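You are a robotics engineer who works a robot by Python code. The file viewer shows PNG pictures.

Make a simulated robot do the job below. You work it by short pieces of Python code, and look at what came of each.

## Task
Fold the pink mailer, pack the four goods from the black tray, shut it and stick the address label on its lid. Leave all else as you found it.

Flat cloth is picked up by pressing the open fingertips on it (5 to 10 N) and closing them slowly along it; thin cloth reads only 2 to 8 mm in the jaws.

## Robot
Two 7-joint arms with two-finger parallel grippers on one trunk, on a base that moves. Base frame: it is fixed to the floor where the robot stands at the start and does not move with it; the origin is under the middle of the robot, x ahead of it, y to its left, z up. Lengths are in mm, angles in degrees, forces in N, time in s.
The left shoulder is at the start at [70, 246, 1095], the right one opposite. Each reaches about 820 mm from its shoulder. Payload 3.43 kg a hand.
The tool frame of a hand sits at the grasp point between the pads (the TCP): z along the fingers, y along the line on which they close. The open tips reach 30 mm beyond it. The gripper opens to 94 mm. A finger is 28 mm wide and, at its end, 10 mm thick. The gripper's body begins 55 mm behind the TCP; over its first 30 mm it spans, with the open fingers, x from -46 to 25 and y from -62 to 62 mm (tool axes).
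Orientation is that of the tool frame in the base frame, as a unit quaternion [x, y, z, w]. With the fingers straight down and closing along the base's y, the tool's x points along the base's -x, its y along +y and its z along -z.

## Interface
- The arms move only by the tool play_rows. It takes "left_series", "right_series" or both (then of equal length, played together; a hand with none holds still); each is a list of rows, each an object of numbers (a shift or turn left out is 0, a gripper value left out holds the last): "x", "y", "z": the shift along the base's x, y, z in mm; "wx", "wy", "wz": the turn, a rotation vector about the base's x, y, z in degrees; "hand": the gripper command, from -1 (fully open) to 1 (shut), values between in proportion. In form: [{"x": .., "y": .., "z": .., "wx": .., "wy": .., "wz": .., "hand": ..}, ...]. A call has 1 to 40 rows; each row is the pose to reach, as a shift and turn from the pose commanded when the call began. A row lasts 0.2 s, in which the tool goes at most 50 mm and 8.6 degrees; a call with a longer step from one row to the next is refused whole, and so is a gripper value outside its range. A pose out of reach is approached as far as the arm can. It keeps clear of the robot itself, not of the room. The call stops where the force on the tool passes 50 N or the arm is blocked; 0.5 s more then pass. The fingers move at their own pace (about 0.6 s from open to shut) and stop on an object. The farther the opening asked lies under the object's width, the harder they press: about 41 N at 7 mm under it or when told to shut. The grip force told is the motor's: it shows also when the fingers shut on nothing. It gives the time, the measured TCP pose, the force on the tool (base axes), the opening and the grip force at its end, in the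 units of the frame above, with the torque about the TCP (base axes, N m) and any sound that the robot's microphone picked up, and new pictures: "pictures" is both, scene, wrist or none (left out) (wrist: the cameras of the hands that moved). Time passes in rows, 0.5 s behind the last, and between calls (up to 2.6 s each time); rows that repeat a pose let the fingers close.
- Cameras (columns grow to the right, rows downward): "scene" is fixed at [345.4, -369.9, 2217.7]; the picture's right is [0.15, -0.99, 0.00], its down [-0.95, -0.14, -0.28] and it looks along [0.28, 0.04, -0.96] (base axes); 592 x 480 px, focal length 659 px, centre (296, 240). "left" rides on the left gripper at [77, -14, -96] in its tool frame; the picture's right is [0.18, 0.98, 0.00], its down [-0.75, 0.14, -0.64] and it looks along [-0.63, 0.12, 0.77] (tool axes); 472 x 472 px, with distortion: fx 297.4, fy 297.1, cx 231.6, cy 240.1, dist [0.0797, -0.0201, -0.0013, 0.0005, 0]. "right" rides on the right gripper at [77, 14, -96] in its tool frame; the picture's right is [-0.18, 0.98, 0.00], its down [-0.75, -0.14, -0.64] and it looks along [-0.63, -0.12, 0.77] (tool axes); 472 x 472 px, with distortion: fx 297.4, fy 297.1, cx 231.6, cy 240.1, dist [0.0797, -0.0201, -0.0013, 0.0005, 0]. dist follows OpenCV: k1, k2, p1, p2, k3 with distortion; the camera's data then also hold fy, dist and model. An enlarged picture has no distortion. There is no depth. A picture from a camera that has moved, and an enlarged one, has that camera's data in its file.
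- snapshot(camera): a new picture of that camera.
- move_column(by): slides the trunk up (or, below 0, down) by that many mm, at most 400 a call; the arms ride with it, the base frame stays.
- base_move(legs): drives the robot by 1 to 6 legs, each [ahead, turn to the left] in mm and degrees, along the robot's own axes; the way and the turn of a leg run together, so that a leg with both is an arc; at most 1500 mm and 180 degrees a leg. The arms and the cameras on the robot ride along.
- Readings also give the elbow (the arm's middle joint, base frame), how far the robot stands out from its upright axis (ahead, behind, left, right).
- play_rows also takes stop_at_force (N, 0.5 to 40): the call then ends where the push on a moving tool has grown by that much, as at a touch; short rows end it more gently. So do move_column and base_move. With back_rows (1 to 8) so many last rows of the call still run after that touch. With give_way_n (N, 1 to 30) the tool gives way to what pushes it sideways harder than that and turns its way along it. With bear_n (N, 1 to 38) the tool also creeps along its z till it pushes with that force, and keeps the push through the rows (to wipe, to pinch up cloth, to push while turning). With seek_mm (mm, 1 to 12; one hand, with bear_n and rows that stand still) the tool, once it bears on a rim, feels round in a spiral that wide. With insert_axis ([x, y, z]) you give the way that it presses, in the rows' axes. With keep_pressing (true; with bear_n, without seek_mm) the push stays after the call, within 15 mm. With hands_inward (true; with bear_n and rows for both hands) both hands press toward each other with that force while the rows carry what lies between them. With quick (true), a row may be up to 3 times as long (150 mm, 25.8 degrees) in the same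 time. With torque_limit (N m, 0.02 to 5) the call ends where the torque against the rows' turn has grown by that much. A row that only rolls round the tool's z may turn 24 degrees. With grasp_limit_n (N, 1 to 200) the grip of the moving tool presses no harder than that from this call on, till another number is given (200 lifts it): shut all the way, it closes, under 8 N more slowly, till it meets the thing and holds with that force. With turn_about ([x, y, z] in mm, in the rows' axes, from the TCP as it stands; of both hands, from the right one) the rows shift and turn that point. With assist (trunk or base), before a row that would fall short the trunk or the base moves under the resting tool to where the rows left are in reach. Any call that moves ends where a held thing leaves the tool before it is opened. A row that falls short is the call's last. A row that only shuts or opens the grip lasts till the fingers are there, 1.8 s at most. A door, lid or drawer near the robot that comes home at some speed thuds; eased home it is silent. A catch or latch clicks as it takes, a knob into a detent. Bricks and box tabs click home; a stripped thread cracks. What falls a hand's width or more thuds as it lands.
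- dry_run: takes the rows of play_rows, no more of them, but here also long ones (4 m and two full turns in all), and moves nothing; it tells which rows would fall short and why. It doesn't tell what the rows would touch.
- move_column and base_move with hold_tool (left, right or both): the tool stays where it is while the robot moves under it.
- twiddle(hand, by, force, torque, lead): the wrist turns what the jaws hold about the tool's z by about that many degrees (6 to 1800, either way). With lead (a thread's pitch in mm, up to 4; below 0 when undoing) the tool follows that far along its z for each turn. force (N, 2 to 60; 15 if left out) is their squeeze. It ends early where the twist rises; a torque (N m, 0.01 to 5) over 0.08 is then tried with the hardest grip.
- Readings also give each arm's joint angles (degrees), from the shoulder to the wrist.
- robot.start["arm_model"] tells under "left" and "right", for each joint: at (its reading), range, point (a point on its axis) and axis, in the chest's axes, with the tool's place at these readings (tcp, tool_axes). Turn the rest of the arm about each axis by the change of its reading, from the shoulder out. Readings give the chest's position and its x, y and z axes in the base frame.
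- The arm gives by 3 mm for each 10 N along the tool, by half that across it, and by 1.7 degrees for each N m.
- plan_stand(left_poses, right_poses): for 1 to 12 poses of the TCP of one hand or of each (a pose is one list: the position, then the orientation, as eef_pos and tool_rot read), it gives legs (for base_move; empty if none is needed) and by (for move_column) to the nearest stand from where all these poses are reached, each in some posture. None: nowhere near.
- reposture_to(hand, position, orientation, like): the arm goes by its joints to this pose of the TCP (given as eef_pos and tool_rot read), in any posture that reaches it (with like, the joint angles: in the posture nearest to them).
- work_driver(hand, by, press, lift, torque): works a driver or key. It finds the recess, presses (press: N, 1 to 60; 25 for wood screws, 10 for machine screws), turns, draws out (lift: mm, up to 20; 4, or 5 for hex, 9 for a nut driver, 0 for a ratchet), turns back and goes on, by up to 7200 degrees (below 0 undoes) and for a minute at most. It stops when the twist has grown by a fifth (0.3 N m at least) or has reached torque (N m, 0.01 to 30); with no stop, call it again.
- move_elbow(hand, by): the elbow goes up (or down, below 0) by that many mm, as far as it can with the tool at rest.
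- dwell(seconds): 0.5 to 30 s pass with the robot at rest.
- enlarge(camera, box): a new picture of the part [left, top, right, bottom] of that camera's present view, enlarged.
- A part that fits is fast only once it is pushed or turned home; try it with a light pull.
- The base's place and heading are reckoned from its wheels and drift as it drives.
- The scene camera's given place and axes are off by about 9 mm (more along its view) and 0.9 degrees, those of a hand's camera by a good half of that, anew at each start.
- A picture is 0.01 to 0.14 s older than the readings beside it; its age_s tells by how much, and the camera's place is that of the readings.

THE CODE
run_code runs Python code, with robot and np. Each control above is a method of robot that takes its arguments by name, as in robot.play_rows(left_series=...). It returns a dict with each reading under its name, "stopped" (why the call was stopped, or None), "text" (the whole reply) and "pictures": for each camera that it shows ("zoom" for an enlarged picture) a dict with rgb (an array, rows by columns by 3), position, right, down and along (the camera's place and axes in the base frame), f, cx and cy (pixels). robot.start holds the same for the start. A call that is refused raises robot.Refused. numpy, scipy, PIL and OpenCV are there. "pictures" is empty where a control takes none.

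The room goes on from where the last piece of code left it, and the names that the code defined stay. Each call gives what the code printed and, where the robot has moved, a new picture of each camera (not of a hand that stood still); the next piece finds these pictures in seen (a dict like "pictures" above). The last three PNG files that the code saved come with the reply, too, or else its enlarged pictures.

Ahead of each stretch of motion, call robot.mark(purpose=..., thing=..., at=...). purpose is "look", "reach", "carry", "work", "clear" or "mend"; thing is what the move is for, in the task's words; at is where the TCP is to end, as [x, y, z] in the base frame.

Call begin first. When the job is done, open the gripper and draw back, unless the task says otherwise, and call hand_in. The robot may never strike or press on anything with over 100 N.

Request:
begin()

```text
The code runs in /workdir/runs/start0.
clock: 0.0
left_eef_pos: [561.2, 170.8, 1101.4]
left_tool_rot: [0.0, 1.0, -0.001, 0.0]
left_force: [1.0, -0.2, -0.4]
left_moment: [0.04, 0.01, -0.01]
left_finger_gap: 94.0
left_finger_force: 0.0
left_joint angles: [147.7, 9.8, 25.4, 74.0, 7.5, -95.7, 50.4]
left_elbow: [244.8, 282.6, 1321.7]
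right_eef_pos: [362.9, -219.4, 1114.7]
right_tool_rot: [-0.001, 1.0, 0.002, 0.001]
right_force: [-1.2, -0.1, 0.3]
right_moment: [0.01, 0.01, 0.03]
right_finger_gap: 94.0
right_finger_force: 0.2
right_joint angles: [166.4, 53.0, 44.8, 121.0, -9.5, -111.5, 87.0]
right_elbow: [136.0, -465.2, 1276.8]
trunk travel left (down, up): [-675.0, 165.0]
robot x, y, heading: [-0.1, -0.6, -0.0]
stands out: [622.0, 272.0, 353.0, 543.0]
chest position: [-0.8, 0.3, 1094.4]
chest axes: [[1.0, 0.0, -0.0001], [0.0, 1.0, 0.0001], [0.0001, -0.0001, 1.0]]
at 0 s; pictures: scene, right, left
```

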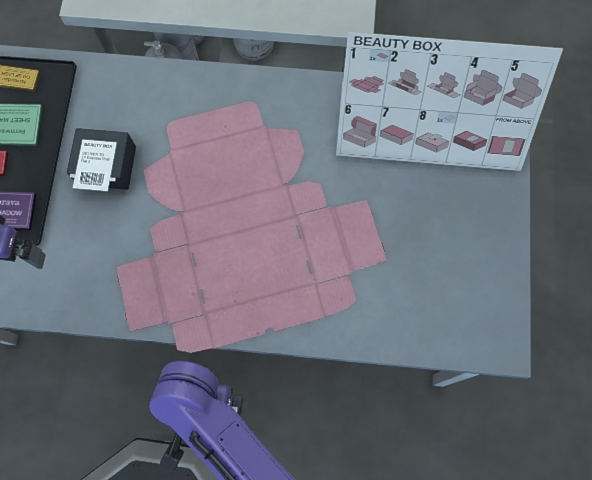

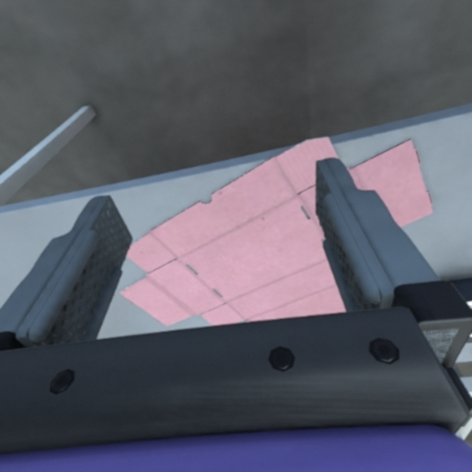

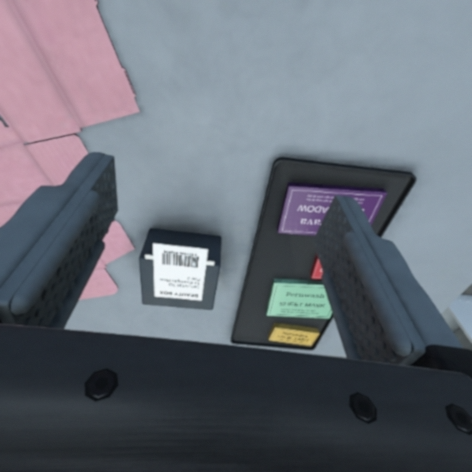

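```python
from PIL import Image
import json
print({k:(v if k!='pictures' else None) for k,v in robot.start.items() if k!='text'})
for k,p in robot.start['pictures'].items():
    print(k,{a:b for a,b in p.items() if a!='rgb'})
r=robot.enlarge(camera='scene',box=[330,25,570,180])
r=robot.enlarge(camera='scene',box=[335,40,455,110])
r=robot.enlarge(camera='scene',box=[440,45,560,115])
```

```text
{'stopped': None, 'clock': 0.0, 'left_eef_pos': [561.2, 170.8, 1101.4], 'left_tool_rot': [0.0, 1.0, -0.001, 0.0], 'left_force': [1.0, -0.2, -0.4], 'left_moment': [0.04, 0.01, -0.01], 'left_finger_gap': 94.0, 'left_finger_force': 0.0, 'left_joint angles': [147.7, 9.8, 25.4, 74.0, 7.5, -95.7, 50.4], 'left_elbow': [244.8, 282.6, 1321.7], 'right_eef_pos': [362.9, -219.4, 1114.7], 'right_tool_rot': [-0.001, 1.0, 0.002, 0.001], 'right_force': [-1.2, -0.1, 0.3], 'right_moment': [0.01, 0.01, 0.03], 'right_finger_gap': 94.0, 'right_finger_force': 0.2, 'right_joint angles': [166.4, 53.0, 44.8, 121.0, -9.5, -111.5, 87.0], 'right_elbow': [136.0, -465.2, 1276.8], 'trunk travel left (down, up)': [-675.0, 165.0], 'robot x, y, heading': [-0.1, -0.6, -0.0], 'stands out': [622.0, 272.0, 353.0, 543.0], 'chest position': [-0.8, 0.3, 1094.4], 'chest axes': [[1.0, 0.0, -0.0001], [0.0, 1.0, 0.0001], [0.0001, -0.0001, 1.0]], 'pictures': None, 'arm_model': {'left': {'at': [147.7, 9.78, 25.4, 74.0, 7.54, -95.72, 50.35], 'range': [[-66.0, 170.0], [-23.0, 147.0], [-147.0, 147.0], [2.0, 144.0], [-164.0, 164.0], [-164.0, 164.0], [-172.0, 172.0]], 'point': [[69.9, 177.1, 0.1], [69.9, 246.4, 0.1], [115.6, 261.1, 72.4], [246.1, 283.0, 228.8], [352.7, 252.8, 237.2], [561.1, 171.0, 197.4], [561.1, 171.0, 142.4]], 'axis': [[0.0, -1.0, 0.0001], [-0.8453, 0.0, 0.5343], [-0.5265, -0.1699, -0.833], [0.2807, 0.8901, -0.359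], [-0.9165, 0.3596, 0.1751], [-0.667, -0.5525, 0.4999], [-0.0003, -0.0001, 1.0]], 'slides': [False, False, False, False, False, False, False], 'tcp': [561.2, 171.1, 7.4], 'tool_axes': [[-1.0, 0.0001, -0.0003], [0.0001, 1.0, 0.0001], [0.0003, 0.0001, -1.0]]}, 'right': {'at': [166.43, 53.04, 44.83, 120.98, -9.51, -111.48, 87.01], 'range': [[-66.0, 170.0], [-23.0, 147.0], [-147.0, 147.0], [2.0, 144.0], [-164.0, 164.0], [-164.0, 164.0], [-172.0, 172.0]], 'point': [[69.9, -177.0, 0.1], [69.9, -246.2, 0.1], [82.1, -315.6, 50.9], [135.0, -465.0, 180.7], [218.8, -395.9, 204.1], [362.5, -219.7, 210.1], [362.5, -219.6, 155.1]], 'axis': [[0.0, -1.0, 0.0001], [0.9721, 0.0, -0.2344], [0.141, -0.799, 0.5846], [-0.5526, 0.4264, 0.7161], [0.6317, 0.7747, 0.0261], [0.8656, -0.0435, -0.4988], [0.0016, 0.0009, -1.0]], 'slides': [False, False, False, False, False, False, False], 'tcp': [362.8, -219.5, 20.1], 'tool_axes': [[-1.0, -0.0014, -0.0016], [-0.0014, 1.0, 0.0009], [0.0016, 0.0009, -1.0]]}}}
scene {'position': array([ 345.4, -369.9, 2217.7]), 'right': array([ 0.1486, -0.9889,  0.    ]), 'down': array([-0.9488, -0.1426, -0.2819]), 'along': array([ 0.2788,  0.0419, -0.9594]), 'f': 659.1, 'cx': 296.0, 'cy': 240.0, 'age_s': 0.102}
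right {'position': array([ 287.1, -204.9, 1209.1]), 'right': array([1.834e-01, 9.831e-01, 4.000e-04]), 'down': array([ 0.753 , -0.1406,  0.6428]), 'along': array([ 0.632 , -0.1176, -0.766 ]), 'f': 297.4, 'cx': 231.6, 'cy': 240.1, 'fy': 297.1, 'dist': array([ 0.0797, -0.0201, -0.0013,  0.0005,  0.    ]), 'model': 'radial', 'age_s': 0.106}
left {'position': array([ 484.5,  155.1, 1197.4]), 'right': array([-1.848e-01,  9.828e-01,  3.000e-04]), 'down': array([0.7536, 0.1414, 0.642 ]), 'along': array([ 0.6309,  0.1189, -0.7667]), 'f': 297.4, 'cx': 231.6, 'cy': 240.1, 'fy': 297.1, 'dist': array([ 0.0797, -0.0201, -0.0013,  0.0005,  0.    ]), 'model': 'radial', 'age_s': 0.103}
at 0 s; pictures: 002_zoom.png, 003_zoom.png, 004_zoom.png
```

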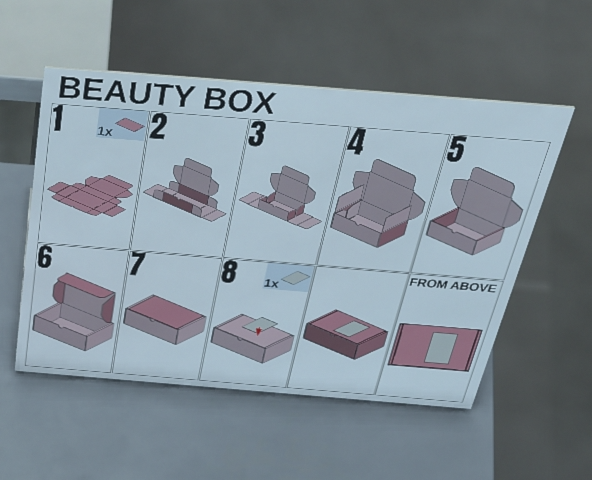

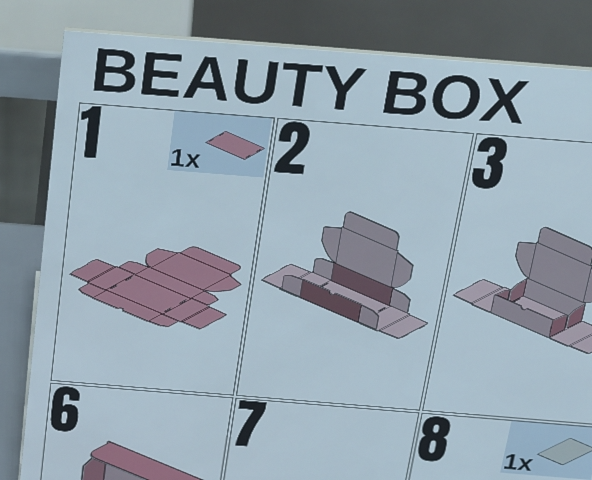

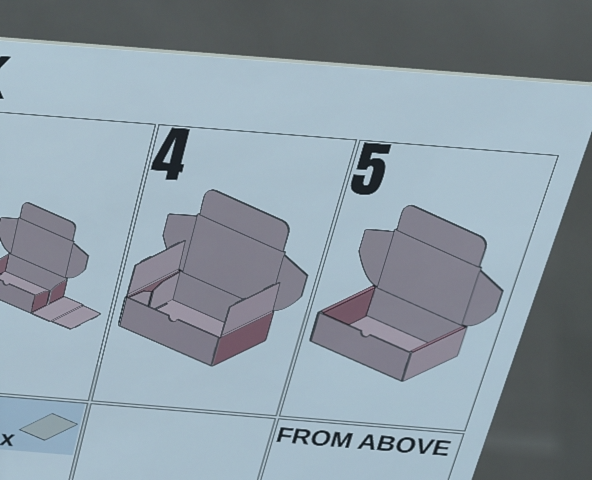

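```python
r=robot.enlarge(camera='scene',box=[384,58,464,112])
r=robot.enlarge(camera='scene',box=[338,105,418,160])
r=robot.enlarge(camera='scene',box=[410,105,535,170])
```

```text
at 0 s; pictures: 005_zoom.png, 006_zoom.png, 007_zoom.png
```

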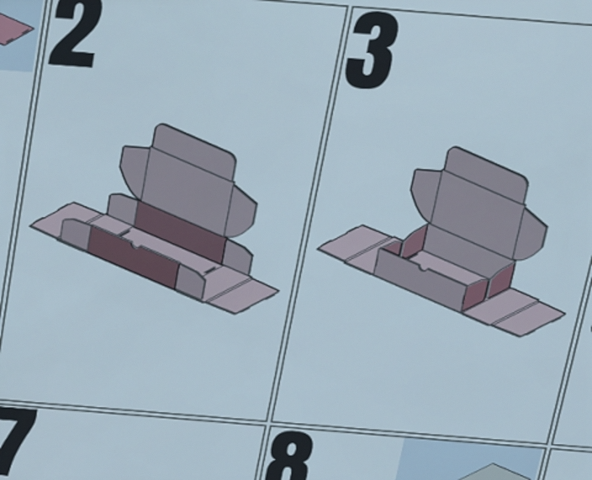

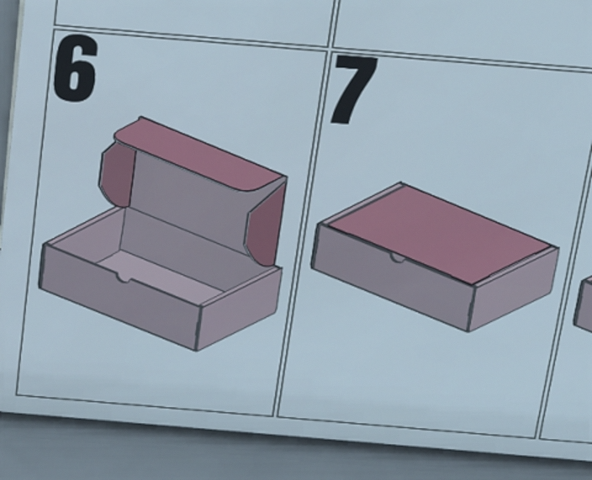

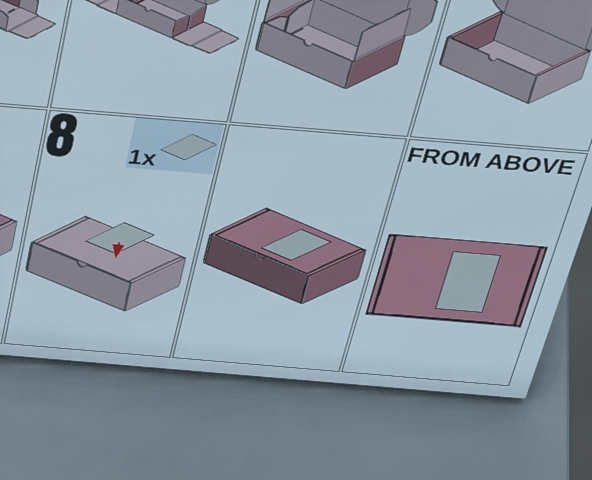

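```python
r=robot.enlarge(camera='scene',box=[100,90,400,360])
r=robot.enlarge(camera='scene',box=[0,50,160,260])
r=robot.enlarge(camera='left',box=[120,140,430,360])
```

```text
at 0 s; pictures: 008_zoom.png, 009_zoom.png, 010_zoom.png
```

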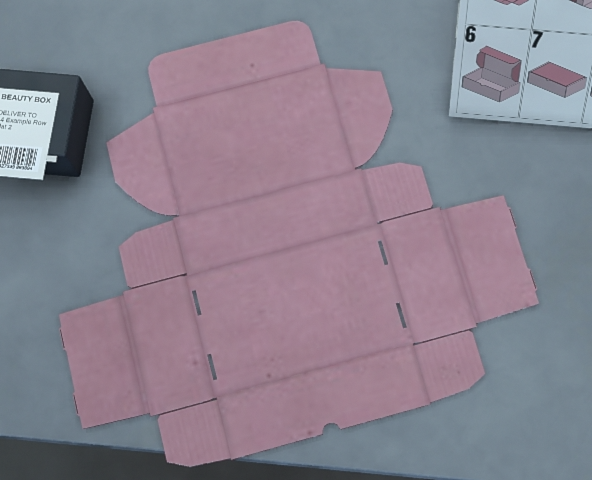

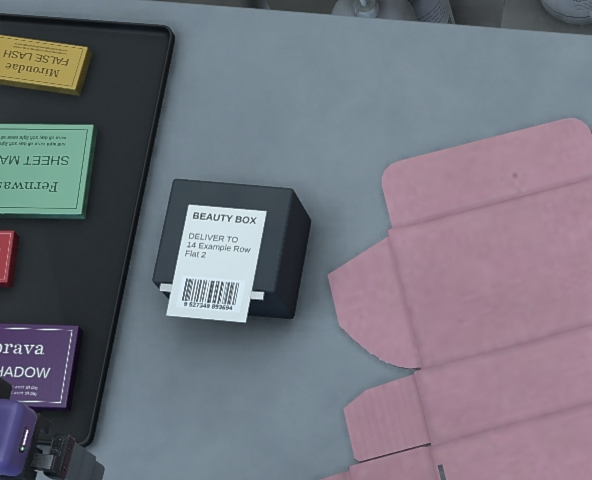

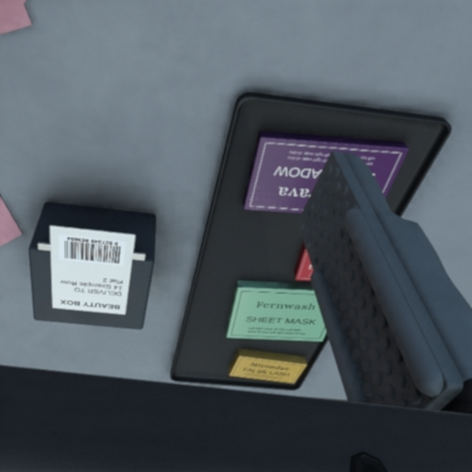

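```python
import cv2
from scipy.spatial.transform import Rotation as Rot
def ray(p,u,v):
    if 'dist' in p and p.get('dist') is not None:
        K=np.array([[p['f'],0,p['cx']],[0,p.get('fy',p['f']),p['cy']],[0,0,1]])
        x,y=cv2.undistortPoints(np.array([[[u,v]]],float),K,np.array(p['dist'],float))[0,0]
    else:
        x=(u-p['cx'])/p['f']; y=(v-p['cy'])/p.get('fy',p['f'])
    d=np.array(p['along'])+x*np.array(p['right'])+y*np.array(p['down'])
    return np.array(p['position'],float),d/np.linalg.norm(d)
def onz(p,u,v,z):
    o,d=ray(p,u,v); return o+d*(z-o[2])/d[2]
def proj(p,X):
    X=np.array(X,float)-np.array(p['position'])
    c=np.array([X@p['right'],X@p['down'],X@p['along']])
    if 'dist' in p and p.get('dist') is not None:
        K=np.array([[p['f'],0,p['cx']],[0,p.get('fy',p['f']),p['cy']],[0,0,1]])
        return cv2.projectPoints(c.reshape(1,3),np.zeros(3),np.zeros(3),K,np.array(p['dist'],float))[0].ravel()
    return np.array([p['cx']+p['f']*c[0]/c[2],p['cy']+p.get('fy',p['f'])*c[1]/c[2]])
def tri(obs):
    A=np.zeros((3,3));b=np.zeros(3);rs=[]
    for p,u,v in obs:
        o,d=ray(p,u,v);M=np.eye(3)-np.outer(d,d);A+=M;b+=M@o;rs.append((o,M))
    X=np.linalg.solve(A,b)
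    return X,[round(float(np.linalg.norm(M@(X-o))),1) for o,M in rs]
def zoom(cam,box):
    return robot.enlarge(camera=cam,box=box)['pictures']['zoom']
S0=robot.start['pictures']
z1=zoom('scene',[105,230,235,360])
z2=zoom('scene',[275,170,405,330])
z3=zoom('right',[100,110,460,340])
for z in (z1,z2,z3): print({a:b for a,b in z.items() if a!='rgb'}, z['rgb'].shape)
```

```text
{'position': array([ 345.4, -369.9, 2217.7]), 'right': array([ 0.1486, -0.9889,  0.    ]), 'down': array([-0.9488, -0.1426, -0.2819]), 'along': array([ 0.2788,  0.0419, -0.9594]), 'f': 2433.5, 'cx': 761.2, 'cy': 36.9, 'age_s': 0.102} (480, 592, 3)
{'position': array([ 345.4, -369.9, 2217.7]), 'right': array([ 0.1486, -0.9889,  0.    ]), 'down': array([-0.9488, -0.1426, -0.2819]), 'along': array([ 0.2788,  0.0419, -0.9594]), 'f': 1977.3, 'cx': 164.0, 'cy': 210.0, 'age_s': 0.102} (480, 592, 3)
{'position': array([ 287.1, -204.9, 1209.1]), 'right': array([1.834e-01, 9.831e-01, 4.000e-04]), 'down': array([ 0.753 , -0.1406,  0.6428]), 'along': array([ 0.632 , -0.1176, -0.766 ]), 'f': 401.5, 'cx': 175.1, 'cy': 255.4, 'age_s': 0.106} (472, 472, 3)
at 0 s; pictures: 011_zoom.png, 012_zoom.png, 013_zoom.png
```

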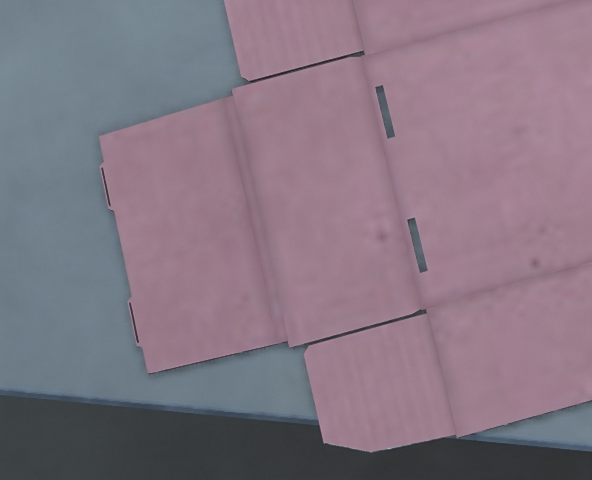

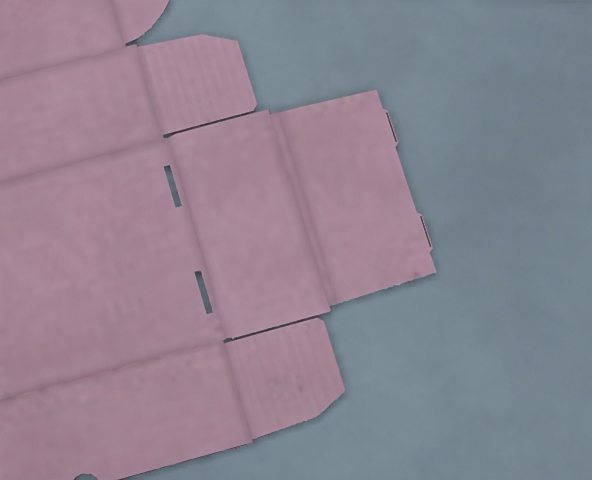

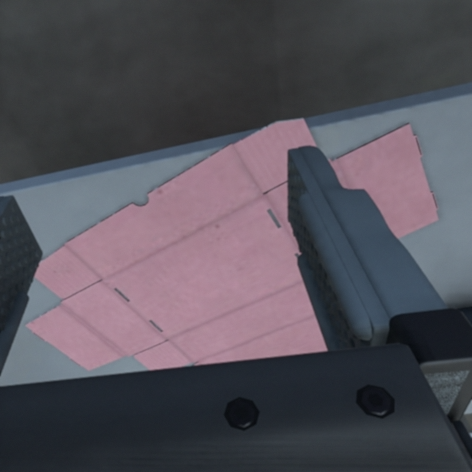

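```python
pairs={'LIf':[(z1,149,374),(z3,411,123)],'LIb':[(z1,100,136),(z3,438,220)],'slotLf':[(z1,417,245),(z3,274,218)],
'slotRf':[(z2,203,292),(z3,122,294)],'slotRb':[(z2,172,186),(z3,156,326)],'RIf':[(z2,436,273),(z3,26,325)],'RIb':[(z2,377,90),(z3,87,369)]}
for k,o in pairs.items():
    X,r=tri(o);print(k,X.round(1),r)
z4=zoom('left',[0,0,236,320])
z5=zoom('scene',[135,90,315,230])
z6=zoom('scene',[55,120,145,200])
print(tri([(z1,149,374),(S0['left'],137,111)]))
print(tri([(z1,100,136),(S0['left'],137,111)]))
```

```text
LIf [504.8  20.7 775.2] [0.9, 0.9]
LIb [642.2  77.9 781.9] [3.2, 3.2]
slotLf [ 603.4 -127.7  779.8] [5.6, 5.6]
slotRf [ 697.4 -353.3  789.6] [8.7, 8.7]
slotRb [ 776.4 -318.7  790.2] [8.6, 8.6]
RIf [ 735.4 -521.6  792.6] [8.7, 8.7]
RIb [ 873.5 -464.4  789. ] [11.3, 11.3]
(array([557.68934   ,  40.82629517, 817.41972925]), [64.1, 64.1])
(array([625.84735891,  66.55100516, 819.54588386]), [7.4, 7.4])
at 0 s; pictures: 014_zoom.png, 015_zoom.png, 016_zoom.png
```

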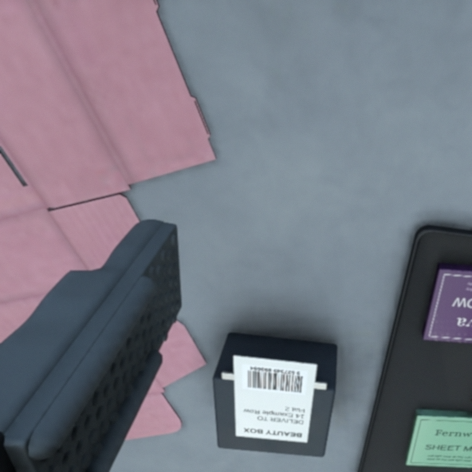

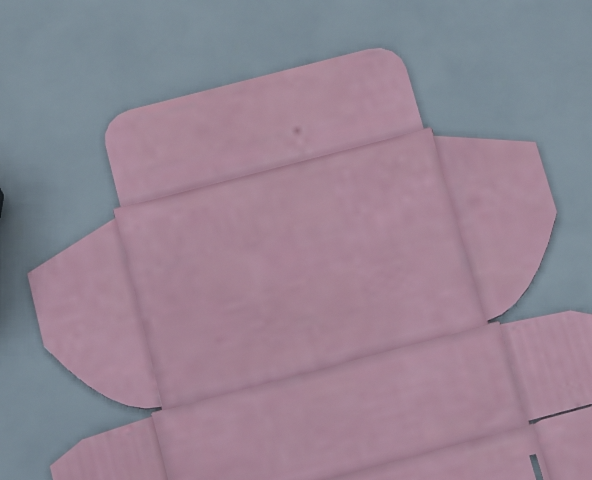

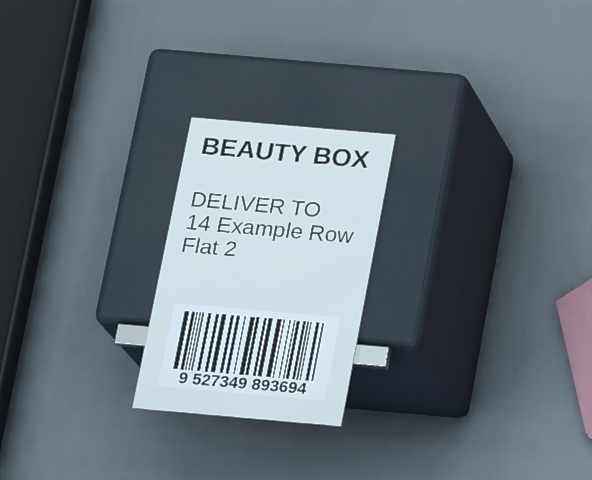

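```python
print(tri([(z1,100,136),(z4,215,159)]))
print(tri([(z3,438,220),(z4,215,159)]))
print(tri([(z1,232,90),(z4,130,188)]))
print(tri([(z5,28,273),(z4,206,364)]))
print(tri([(z6,133,408),(z4,316,365)]),tri([(z6,342,426),(z4,233,355)]),tri([(z6,191,117),(z4,307,443)]),tri([(z6,395,134),(z4,236,436)]))
def rect(p,z,org,ex,ey,w,h,s):
    # image: columns along ex, rows along -ey ; org = world at image centre
    ex=np.array(ex,float);ey=np.array(ey,float)
    uu,vv=np.meshgrid(np.arange(w),np.arange(h))
    P=np.array([org[0],org[1],z])+((uu-w/2)/s)[...,None]*ex+((h/2-vv)/s)[...,None]*ey
    X=P.reshape(-1,3)-np.array(p['position'])
    c=np.stack([X@p['right'],X@p['down'],X@p['along']],1)
    x=c[:,0]/c[:,2];y=c[:,1]/c[:,2]
    if p.get('dist') is not None:
        k1,k2,p1,p2,k3=p['dist'];r2=x*x+y*y;f=1+k1*r2+k2*r2*r2
        x,y=x*f+2*p1*x*y+p2*(r2+2*x*x),y*f+p1*(r2+2*y*y)+2*p2*x*y
        x[r2>2]=99
    u=p['cx']+p['f']*x;v=p['cy']+p.get('fy',p['f'])*y
    u[c[:,2]<=0]=-10
    return cv2.remap(p['rgb'],u.reshape(h,w).astype('f4'),v.reshape(h,w).astype('f4'),cv2.INTER_CUBIC)
zt=790
pts={'LIf':(z1,149,374),'LIb':(z1,100,136),'RIf':(z2,436,273),'RIb':(z2,377,90),'baseLF':(z1,426,311),'baseLB':(z1,363,54),'baseRF':(z2,225,340),'baseRB':(z2,165,136),
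'lidLF':(z5,115,209),'lidRF':(z5,431,128),'lidLB':(z5,161,409),'lidRB':(z5,489,322)}
for k,(p,u,v) in pts.items(): print(k,onz(p,u,v,zt).round(1))
```

```text
(array([627.21213522,  68.07620112, 815.06645406]), [6.9, 6.9])
(array([626.34921299,  62.79425388, 800.61696797]), [1.2, 1.2])
(array([666.28264569,  -3.52979653, 813.31637491]), [7.7, 7.7])
(array([862.62015588,  57.51642862, 808.98793638]), [7.4, 7.4])
(array([774.71555346, 178.28833777, 879.9518103 ]), [6.0, 6.0]) (array([776.80399266, 101.26643372, 881.85159719]), [7.2, 7.2]) (array([889.79885073, 184.19761837, 880.99081747]), [5.9, 5.9]) (array([892.15524692, 107.22764019, 882.48018565]), [7.0, 7.0])
LIf [502.7  17.5 790. ]
LIb [639.2  78.3 790. ]
RIf [ 742.  -515.4  790. ]
RIb [ 879.3 -454.7  790. ]
baseLF [ 563.6 -136.5  790. ]
baseLB [713.4 -68.9 790. ]
baseRF [ 668. -367.  790.]
baseRB [ 818.4 -299.6  790. ]
lidLF [933.   18.1 790. ]
lidRF [1029.3 -195.1  790. ]
lidLB [789.7 -44.  790. ]
lidRB [ 887.4 -259.6  790. ]
at 0 s; pictures: none, as the robot has not moved
```

```python
zt=801
zA=zoom('scene',[105,90,400,360])
c=np.mean([onz(*pts[k],zt) for k in ('baseLF','baseLB','baseRF','baseRB')],0)
d=onz(*pts['RIf'],zt)+onz(*pts['RIb'],zt)-onz(*pts['LIf'],zt)-onz(*pts['LIb'],zt)
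d/=np.linalg.norm(d);print(c,d,np.degrees(np.arctan2(d[0],-d[1])))
eu=d; ev=np.array([-d[1],d[0],0])
s=2.0
org=c+ev*100
im=rect(zA,zt,org,eu,ev,1300,1150,s)
for z in (z1,z2,z5):
    a=rect(z,zt,org,eu,ev,1300,1150,s); m=cv2.erode((a.sum(2)>0).astype('u1'),np.ones((9,9)))>0; im[m]=a[m]
im=im.copy()
for u in range(-300,301,50):
    x=int(650+u*s);cv2.line(im,(x,0),(x,20),(255,255,0),1);cv2.putText(im,str(u),(x-15,35),0,0.45,(255,255,0),1)
for v in range(-150,400,50):
    y=int(575-(v-100)*s);cv2.line(im,(0,y),(20,y),(255,255,0),1);cv2.putText(im,str(v),(22,y+4),0,0.45,(255,255,0),1)
Image.fromarray(im).save('rect.png')
```

```text
[ 688.20903261 -219.1363364   801.        ] [ 0.41023677 -0.91197905  0.        ] 24.219708879555405
at 0 s; pictures: rect.png
```

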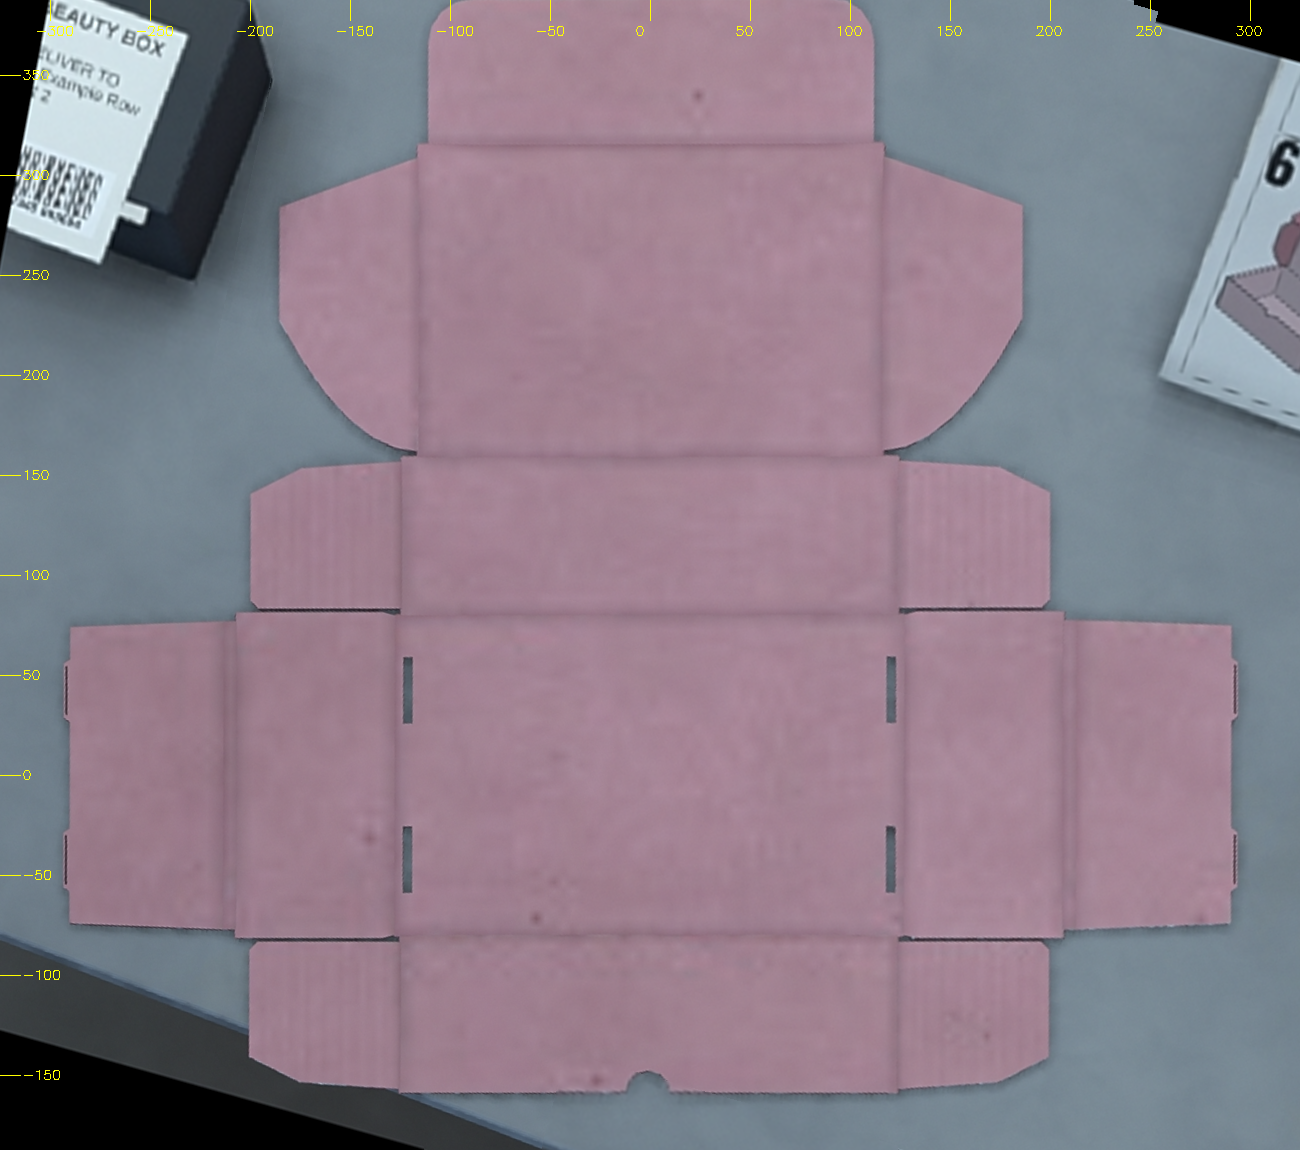

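```python
sc=S0['scene']
for n,(u,v) in {'tabFL':(0,328),'tabFR':(531,377),'tabBR':(527,90),'tabBL':(0,46),'tabB':(340,70),'cardFL':(336,155),'cardFR':(521,170),'trayFR':(38,245),'trayBR':(76,63),'standFR':(129,190),'standBR':(136,146)}.items():
    print(n,onz(sc,u,v,800).round(0))
print('base front',onz(sc,135,438,250).round(0),onz(sc,180,445,250).round(0))
a=zoom('left',[40,130,150,260]);b=zoom('right',[290,135,400,245]);c_=zoom('scene',[0,200,80,280])
```

```text
tabFL [467. 294. 800.]
tabFR [ 533. -844.  800.]
tabBR [1211. -801.  800.]
tabBL [1140.  484.  800.]
tabB [1198. -350.  800.]
cardFL [ 975. -369.  800.]
cardFR [1002. -798.  800.]
trayFR [660. 261. 800.]
trayBR [1122.  288.  800.]
standFR [819.  88. 800.]
standBR [928.  96. 800.]
base front [265.  84. 250.] [266. -47. 250.]
at 0 s; pictures: 018_zoom.png, 019_zoom.png, 020_zoom.png
```

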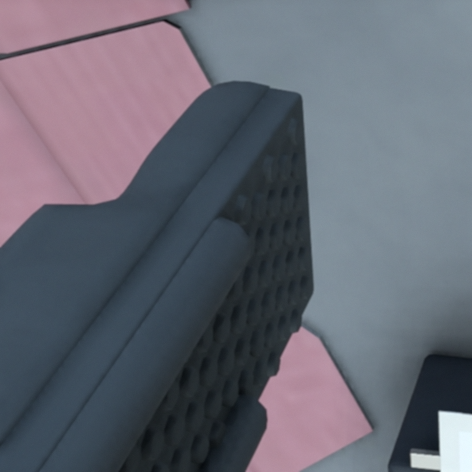

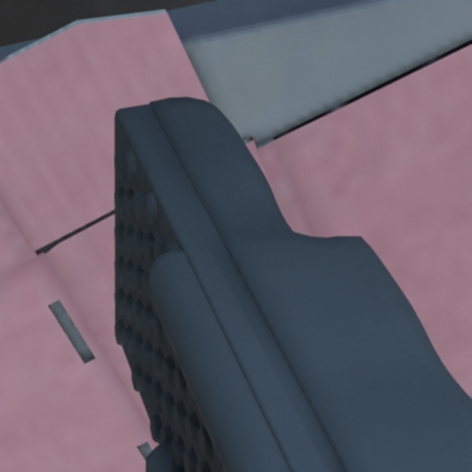

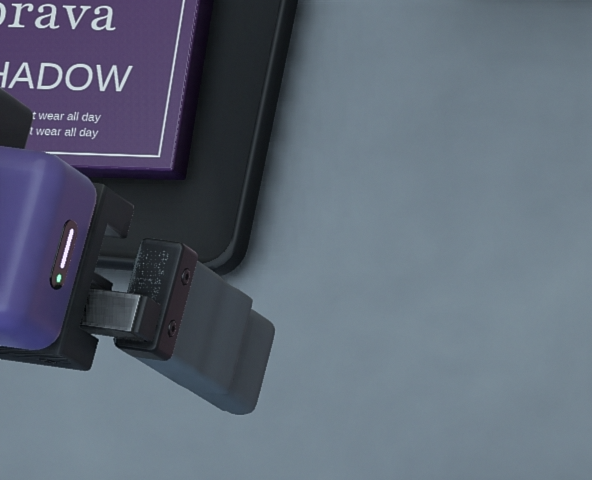

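```python
def toolpose(r,h): return np.array(r[h+'_eef_pos'],float),Rot.from_quat(r[h+'_tool_rot']).as_matrix()
def totool(p,u,v,r,h,ax,val):
    P,R=toolpose(r,h);o,d=ray(p,u,v);o=R.T@(o-P);d=R.T@d
    return o+d*(val-o[ax])/d[ax]
print('left')
for uv in [(301,95),(270,87),(235,82),(200,97),(150,152),(118,203),(45,204),(0,248),(220,218),(0,447)]:
    print(uv,totool(a,*uv,robot.start,'left',0,14).round(1))
print('far',totool(a,313,290,robot.start,'left',0,-14).round(1))
print('right')
for uv in [(117,111),(150,104),(190,98),(225,113),(268,180),(293,232),(362,237),(415,305),(470,397)]:
    print(uv,totool(b,*uv,robot.start,'right',0,14).round(1))
print('far',totool(b,116,340,robot.start,'right',0,-14).round(1))
AM=robot.start['arm_model']
def rotm(ax,ang):
    ax=np.array(ax,float);ax/=np.linalg.norm(ax);K=np.array([[0,-ax[2],ax[1]],[ax[2],0,-ax[0]],[-ax[1],ax[0],0]])
    return np.eye(3)+np.sin(ang)*K+(1-np.cos(ang))*K@K
def fk(h,q):
    m=AM[h];R=np.eye(3);t=np.zeros(3);pts=[];axs=[]
    for i in range(7):
        p=np.array(m['point'][i]);pts.append(R@p+t);axs.append(R@np.array(m['axis'][i]))
        Ri=rotm(m['axis'][i],np.radians(q[i]-m['at'][i]));ti=p-Ri@p
        t=R@ti+t;R=R@Ri
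    return R@np.array(m['tcp'])+t,R@np.array(m['tool_axes']).T,np.array(pts),np.array(axs)
for h in ('left','right'):
    P,R,pp,ax=fk(h,AM[h]['at']);print(P,np.linalg.norm(np.diff(np.vstack([pp,P]),axis=0),axis=1).round(1),[round(float(np.degrees(np.arccos(ax[i]@ax[i+1])))) for i in range(6)])
w=zoom('scene',[60,350,330,480])
```

```text
left
(301, 95) [ 14.  -54.1  24.1]
(270, 87) [ 14.  -57.8  24.8]
(235, 82) [ 14.  -61.6  24.6]
(200, 97) [ 14.  -63.8  19.7]
(150, 152) [ 14.  -64.1   6.5]
(118, 203) [ 14.  -63.1  -3.6]
(45, 204) [ 14.  -68.8  -5.6]
(0, 248) [ 14.  -69.1 -13.3]
(220, 218) [ 14.  -53.8  -3.4]
(0, 447) [ 14.  -57.8 -37. ]
far [-14.  -54.3  24.5]
right
(117, 111) [14.  39.4 24.7]
(150, 104) [14.  42.6 24.9]
(190, 98) [14.  46.4 24.8]
(225, 113) [14.  48.6 20.6]
(268, 180) [14.  48.7  7.3]
(293, 232) [14.  48.2 -1.4]
(362, 237) [14.  52.9 -3.6]
(415, 305) [ 14.   53.2 -13.6]
(470, 397) [ 14.   52.7 -24.7]
far [-14.   39.1  24.8]
[561.2 171.1   7.4] [ 69.3  86.8 204.9 111.1 227.4  55.  135. ] [90, 90, 90, 90, 60, 60]
[ 362.8 -219.5   20.1] [ 69.2  86.9 204.9 111.1 227.4  55.  135. ] [90, 90, 90, 90, 60, 60]
at 0 s; pictures: 021_zoom.png
```

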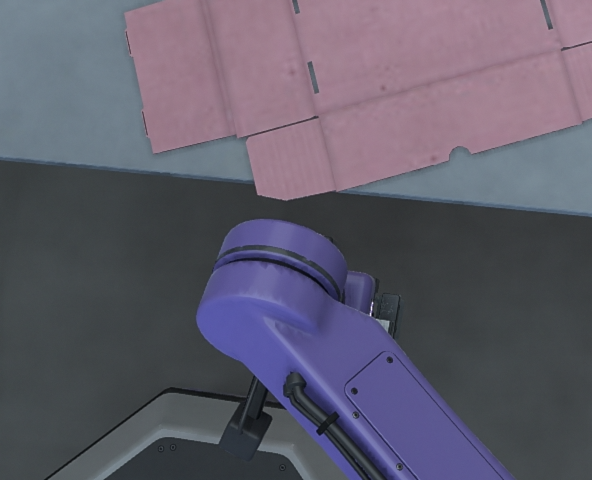

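```python
a2=zoom('left',[295,170,405,300]);b2=zoom('right',[45,175,165,295])
```

```text
at 0 s; pictures: 022_zoom.png, 023_zoom.png
```

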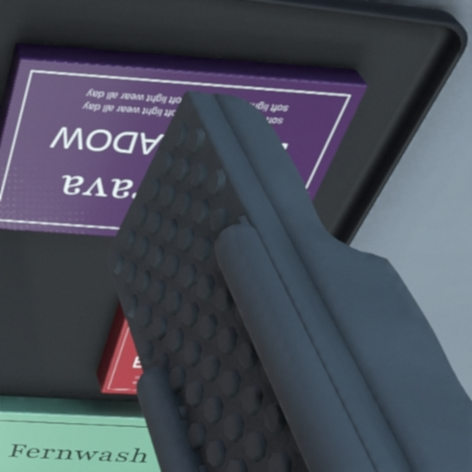

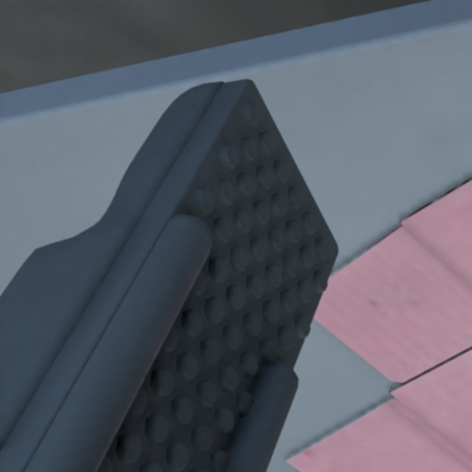

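```python
from scipy.optimize import least_squares
print(totool(a2,188,92,robot.start,'left',0,14),totool(a2,111,266,robot.start,'left',0,-14))
print(totool(b2,251,79,robot.start,'right',0,14),totool(b2,339,252,robot.start,'right',0,-14))
CAL={'left':np.zeros(6),'right':np.zeros(6),'scene':np.zeros(6)}
def corr(p,e):
    q=dict(p);M=np.array([p['right'],p['down'],p['along']],float).T
    q['position']=np.array(p['position'])+M@e[:3]
    M2=M@Rot.from_rotvec(np.radians(e[3:])).as_matrix()
    q['right'],q['down'],q['along']=M2.T
    return q
def B2W(pose,u,v,w=0):
    x,y,z,th=pose;t=np.radians(th)
    return np.array([x+u*np.sin(t)+v*np.cos(t),y-u*np.cos(t)+v*np.sin(t),z+w])
# fingertip observations: (cam, pic, px, tool point sign)
FT=[('left',a,(301,95),(1,-1)),('left',a,(313,290),(-1,-1)),('left',a2,(188,92),(1,1)),('left',a2,(111,266),(-1,1)),
    ('right',b,(117,111),(1,1)),('right',b,(116,340),(-1,1)),('right',b2,(251,79),(1,-1)),('right',b2,(339,252),(-1,-1))]
BO=[('scene',z1,(149,374),(-290,-74.3)),('scene',z1,(100,136),(-290,74.3)),('scene',z2,(436,273),(290,-74.3)),('scene',z2,(377,90),(290,74.3)),
 ('scene',z5,(115,209),(-116.5,316)),('scene',z5,(431,128),(116.5,316)),('scene',z5,(28,273),(-185.7,284.5)),('scene',z5,(535,142),(185.7,284.5)),
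 ('scene',z1,(417,245),(-121,-42.5)),('scene',z2,(203,292),(121,-42.5)),('scene',z2,(172,186),(121,42.5)),
 ('right',z3,(411,123),(-290,-74.3)),('right',z3,(438,220),(-290,74.3)),('right',z3,(274,218),(-121,-42.5)),('right',z3,(122,294),(121,-42.5)),('right',z3,(156,326),(121,42.5)),('right',z3,(26,325),(290,-74.3)),('right',z3,(87,369),(290,74.3)),
 ('left',z4,(215,159),(-290,74.3)),('left',z4,(130,190),(-207,81)),('left',z4,(206,364),(-185.7,284.5)),('left',z4,(24,186),(-121,59)),('left',z4,(50,210),(-126,81))]
def res(x):
    E={'left':x[0:6],'right':x[6:12],'scene':x[12:18]};pose=x[18:22];s=x[22];tx,tz=x[23:25];r=[]
    for h,p,px,(sx,sy) in FT:
        P,R=toolpose(robot.start,h);r+=list((proj(corr(p,E[h]),P+R@[sx*tx,sy*47,tz])-px)/4)
    for h,p,px,(u,v) in BO:
        r+=list((proj(corr(p,E[h]),B2W(pose,u*s,v*s))-px)/1.2)
    for h in E:
        k=1 if h=='scene' else .55
        r+=list(E[h][:3]/(7*k))+list(E[h][3:]/(.6*k))
    r+=[(tx-13)/1,(tz-29.5)/1]
    return np.array(r)
x0=np.r_[np.zeros(18),688,-219,801,24.2,1,13,30]
so=least_squares(res,x0);x=so.x
print(x[:18].reshape(3,6).round(2),x[18:].round(3));print(res(x)[:62].round(1))
print(np.sqrt(np.diag(np.linalg.inv(so.jac.T@so.jac)))[18:].round(3))
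```

```text
[14.         44.74594861 22.80983695] [-14.          44.61433002  20.97716255]
[ 14.         -54.30867274  25.46324518] [-14.         -55.29183863  26.78181368]
[[ 3.870e+00 -3.620e+00  1.119e+01 -1.000e-02  1.800e-01 -2.500e-01]
 [ 7.310e+00 -3.490e+00  1.070e+00 -2.400e-01  9.000e-02 -3.100e-01]
 [ 6.290e+00  6.240e+00  7.250e+00 -3.400e-01 -2.200e-01  5.000e-01]] [ 674.64  -221.79   798.789   23.665    0.993   13.65    28.377]
[ 0.2 -0.1  0.2  1.7  0.3 -0.3 -0.9 -1.6 -0.1  0.6  0.3 -1.1 -0.1  0.
  0.3  0.2  0.4 -0.5 -0.1 -0.3 -0.6  0.1 -1.   0.4 -1.  -0.3 -0.2 -0.4
 -0.3 -0.1  0.3  0.3  0.8  0.3  0.7  0.5  0.8  0.4 -1.   0.1  0.9 -0.
  0.2  0.1 -0.2  0.2 -0.2 -0.3 -1.1 -0.5  1.3  0.8  0.8  0.6 -0.2 -0.5
  0.2  0.4  1.7  0.3 -2.1 -0.6]
[1.93  1.797 2.91  0.205 0.005 0.197 0.936]
at 0 s; pictures: none, as the robot has not moved
```

```python
CAL={'left':x[0:6],'right':x[6:12],'scene':x[12:18]};BP=x[18:22].copy();SC=x[22]
ZT=797
def C(p,h): return corr(p,CAL[h])
sc=C(S0['scene'],'scene')
e1=onz(C(w,'scene'),0,157,ZT);e2=onz(C(w,'scene'),592,211,ZT);e3=onz(sc,531,377,ZT)
print(e1,e2,e3,np.degrees(np.arctan2(e2[0]-e1[0],e1[1]-e2[1])))
print(onz(C(z3,'right'),0,196,ZT),onz(C(z3,'right'),471,96,ZT))
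for n,(u,v) in {'cardFL':(336,155),'cardFR':(521,170),'trayFR':(38,245),'trayBR':(76,63),'standFR':(129,190),'standBR':(136,146)}.items():
    print(n,onz(sc,u,v,ZT).round(0))
print('cardTL', onz(sc,347,33,1000))
z6c=C(z6,'scene');z4c=C(z4,'left')
for o in ([(z6c,133,408),(z4c,316,365)],[(z6c,342,426),(z4c,233,355)],[(z6c,191,117),(z4c,307,443)],[(z6c,395,134),(z4c,236,436)]): print(tri(o))
g1=zoom('scene',[0,55,80,160]);g2=zoom('scene',[0,140,80,245]);g3=zoom('left',[255,170,400,360])
```

```text
[467.29070559 161.83174628 797.        ] [ 496.97157113 -418.6747683   797.        ] [ 515.77647104 -841.50564192  797.        ] 2.926941752393028
[ 499.34654144 -448.00303473  797.        ] [474.16711387  67.87642636 797.        ]
cardFL [ 959. -373.  797.]
cardFR [ 981. -798.  797.]
trayFR [651. 257. 797.]
trayBR [1110.  280.  797.]
standFR [807.  84. 797.]
standBR [916.  90. 797.]
cardTL [1147.53956561 -362.23221143 1000.        ]
(array([769.55064049, 179.68134159, 873.43652076]), [0.4, 0.4])
(array([773.46729016, 103.74621327, 872.01973001]), [0.7, 0.7])
(array([884.34388528, 185.64280287, 873.09830655]), [0.1, 0.1])
(array([888.12715101, 109.52220201, 872.54835646]), [0.4, 0.4])
at 0 s; pictures: 024_zoom.png, 025_zoom.png, 026_zoom.png
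```

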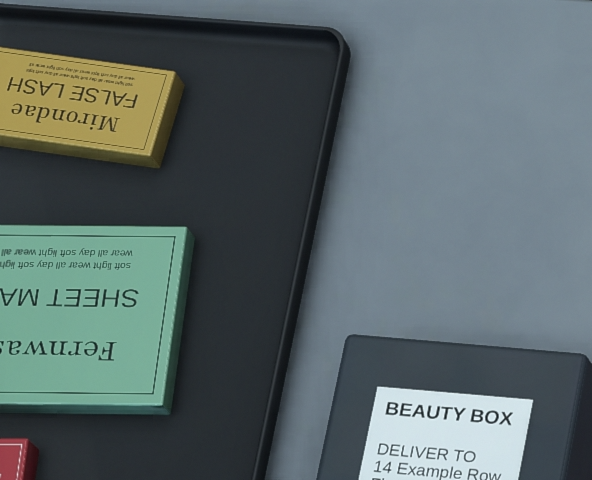

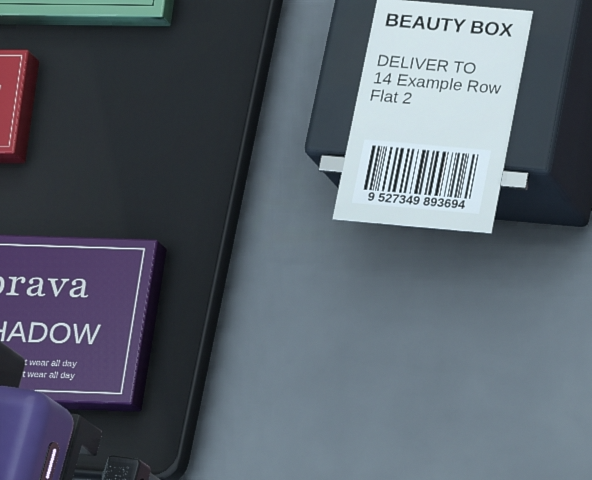

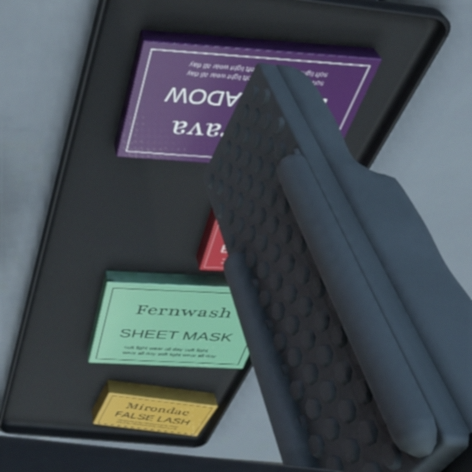

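```python
from scipy.spatial.transform import Slerp
ST={'r':robot.start}
CMD={h:toolpose(robot.start,h) for h in ('left','right')}
def unit(v): v=np.array(v,float);return v/np.linalg.norm(v)
def frame(z,x):
    z=unit(z);x=np.array(x,float);x=unit(x-z*(x@z));return np.array([x,np.cross(z,x),z]).T
def RB(pose):
    t=np.radians(pose[3]);return np.array([[np.sin(t),np.cos(t),0],[-np.cos(t),np.sin(t),0],[0,0,1]])
TIP=29.0
def bp(pose,tip,z,x,off=(0,0,TIP)):
    "TCP pose from a tool point (default: tip centre) given in box coordinates"
    R=RB(pose)@frame(z,x);return B2W(pose,*tip)-R@np.array(off,float),R
def quat(R): return Rot.from_matrix(R).as_quat()
def p7(pr): return [float(v) for v in list(pr[0])+list(quat(pr[1]))]
def ang(Ra,Rb): return np.degrees(Rot.from_matrix(Ra@Rb.T).magnitude())
def torow(h,P,R,g=None):
    P0,R0=CMD[h];d=P-P0;w=np.degrees(Rot.from_matrix(R@R0.T).as_rotvec())
    r=dict(x=float(d[0]),y=float(d[1]),z=float(d[2]),wx=float(w[0]),wy=float(w[1]),wz=float(w[2]))
    if g is not None: r['hand']=float(g)
    return r
def interp(A,B,t):
    return A[0]+(B[0]-A[0])*t, Rot.from_rotvec(Rot.from_matrix(B[1]@A[1].T).as_rotvec()*t).as_matrix()@A[1]
def lin(A,B,mm=40,deg=7.5,n=None):
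    n=n or int(max(1,np.ceil(np.linalg.norm(B[0]-A[0])/mm),np.ceil(ang(A[1],B[1])/deg)))
    return [interp(A,B,(i+1)/n) for i in range(n)]
def ik(h,P,R,q0,chest=None,Rc=np.eye(3),it=80):
    chest=np.array(ST['r']['chest position']) if chest is None else np.array(chest,float)
    P=Rc.T@(P-chest);R=Rc.T@R;q=np.array(q0,float);lo,hi=np.array(AM[h]['range']).T
    for i in range(it):
        p,r,pp,ax=fk(h,q);e=np.r_[P-p,200*Rot.from_matrix(R@r.T).as_rotvec()]
        if np.linalg.norm(e)<0.2:break
        J=np.vstack([np.cross(ax,p-pp).T,200*ax.T])
        dq=np.degrees(J.T@np.linalg.solve(J@J.T+100*np.eye(6),e));dq*=min(1,12/np.abs(dq).max())
        q=np.clip(q+dq,lo+2,hi-2)
    return q,float(np.linalg.norm(e))
WP=np.array([523,-150,799,2.9])
def shifted(pr,dx): return pr[0]-np.array([dx,0,0]),pr[1]
s30,c30=.5,.866
tests={'right':[('front lift',bp(WP,(80,-140,-25),(0,s30,-c30),(0,-1,0))),('front over',bp(WP,(80,-55,55),(0,s30,-c30),(0,-1,0))),
   ('side lift',bp(WP,(185,-62,-25),(0,s30,-c30),(0,-1,0))),('hold',bp(WP,(0,10,0),(0,0,-1),(0,-1,0)))],
 'left':[('slide start',bp(BP,(-30,10,0),(0,0,-1),(0,-1,0))),('hold',bp(WP,(-30,10,0),(0,0,-1),(0,-1,0))),('front lift',bp(WP,(-80,-140,-25),(0,s30,-c30),(0,-1,0))),('tilt',bp(WP,(-30,-62,-10),(0,.34,-.94),(0,-1,0))),('side lift',bp(WP,(-185,-62,-25),(0,s30,-c30),(0,-1,0)))]}
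for dx in (0,120,180):
    print('== stand',dx)
    for h in tests:
        for n,pr in tests[h]:
            pr=shifted(pr,dx);r=robot.dry_run(**{h+'_series':[torow(h,*pr)]})
            print(h,n,'|',r['text'][:330].replace('\n',' '))
```

```text
== stand 0
right front lift | right hand would fall short: row 1 (row 1: joint 4 at its end (1 is at the shoulder); short by 155.0 mm and 15.0 degrees; the last pose is in reach with the trunk moved by 50.0 mm; with assist the robot looks for a place from which the rows are in reach)
right front over | every row is in reach
right side lift | every row is in reach
right hold | every row is in reach
left slide start | left hand would fall short: row 1 (row 1: joint 2 at its end (1 is at the shoulder); short by 195.0 mm and 9.0 degrees; no clear posture reaches the last pose from here; it does with the base 300.0 mm ahead and 0.0 to the left; with assist the robot looks for a place from which the rows are in reach)
left hold | every row is in reach
left front lift | every row is in reach
left tilt | every row is in reach
left side lift | every row is in reach
== stand 120
right front lift | right hand would fall short: row 1 (row 1: joint 4 at its end (1 is at the shoulder); short by 231.0 mm and 21.0 degrees; the last pose is in reach with the trunk moved by 150.0 mm; with assist the robot looks for a place from which the rows are in reach)
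right front over | right hand would fall short: row 1 (row 1: joint 4 at its end (1 is at the shoulder); short by 125.0 mm and 16.0 degrees; the last pose is in reach with the trunk moved by 150.0 mm; with assist the robot looks for a place from which the rows are in reach)
right side lift | right hand would fall short: row 1 (row 1: joint 4 at its end (1 is at the shoulder); short by 194.0 mm and 18.0 degrees; the last pose is in reach with the trunk moved by 50.0 mm; with assist the robot looks for a place from which the rows are in reach)
right hold | every row is in reach
left slide start | left hand would fall short: row 1 (row 1: joint 2 at its end (1 is at the shoulder); short by 64.0 mm and 3.0 degrees; no clear posture reaches the last pose from here; it does with the base 200.0 mm ahead and 0.0 to the left; it does with the tool turned by [-27.0, -12.0, 0.0] degrees about the base axes; with assist the robot 
left hold | every row is in reach
left front lift | left hand would fall short: row 1 (row 1: the arm would meet the robot's body; short by 40.0 mm and 2.0 degrees; the last pose is in reach with the trunk moved by 100.0 mm; with assist the robot looks for a place from which the rows are in reach)
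left tilt | every row is in reach
left side lift | every row is in reach
== stand 180
right front lift | right hand would fall short: row 1 (row 1: joint 4 at its end (1 is at the shoulder); short by 263.0 mm and 22.0 degrees; the last pose is in reach with the trunk moved by 150.0 mm; with assist the robot looks for a place from which the rows are in reach)
right front over | right hand would fall short: row 1 (row 1: joint 4 at its end (1 is at the shoulder); short by 157.0 mm and 19.0 degrees; the last pose is in reach with the trunk moved by -300.0 mm; with assist the robot looks for a place from which the rows are in reach)
right side lift | right hand would fall short: row 1 (row 1: joint 4 at its end (1 is at the shoulder); short by 233.0 mm and 20.0 degrees; the last pose is in reach with the trunk moved by 100.0 mm; with assist the robot looks for a place from which the rows are in reach)
right hold | every row is in reach
left slide start | left hand would fall short: row 1 (row 1: joint 2 at its end (1 is at the shoulder); short by 11.0 mm and 1.0 degrees; no clear posture reaches the last pose from here; it does with the base 100.0 mm ahead and 0.0 to the left; it does with the tool turned by [-14.0, -6.0, 0.0] degrees about the base axes; with assist the robot l
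left hold | every row is in reach
left front lift | left hand would fall short: row 1 (row 1: the arm would meet the robot's body; short by 128.0 mm and 7.0 degrees; the last pose is in reach with the trunk moved by 100.0 mm; with assist the robot looks for a place from which the rows are in reach)
left tilt | every row is in reach
left side lift | left hand would fall short: row 1 (row 1: the arm would meet the robot's body; short by 22.0 mm and 2.0 degrees; the last pose is in reach with the trunk moved by 100.0 mm; with assist the robot looks for a place from which the rows are in reach)
at 0 s; pictures: scene
```

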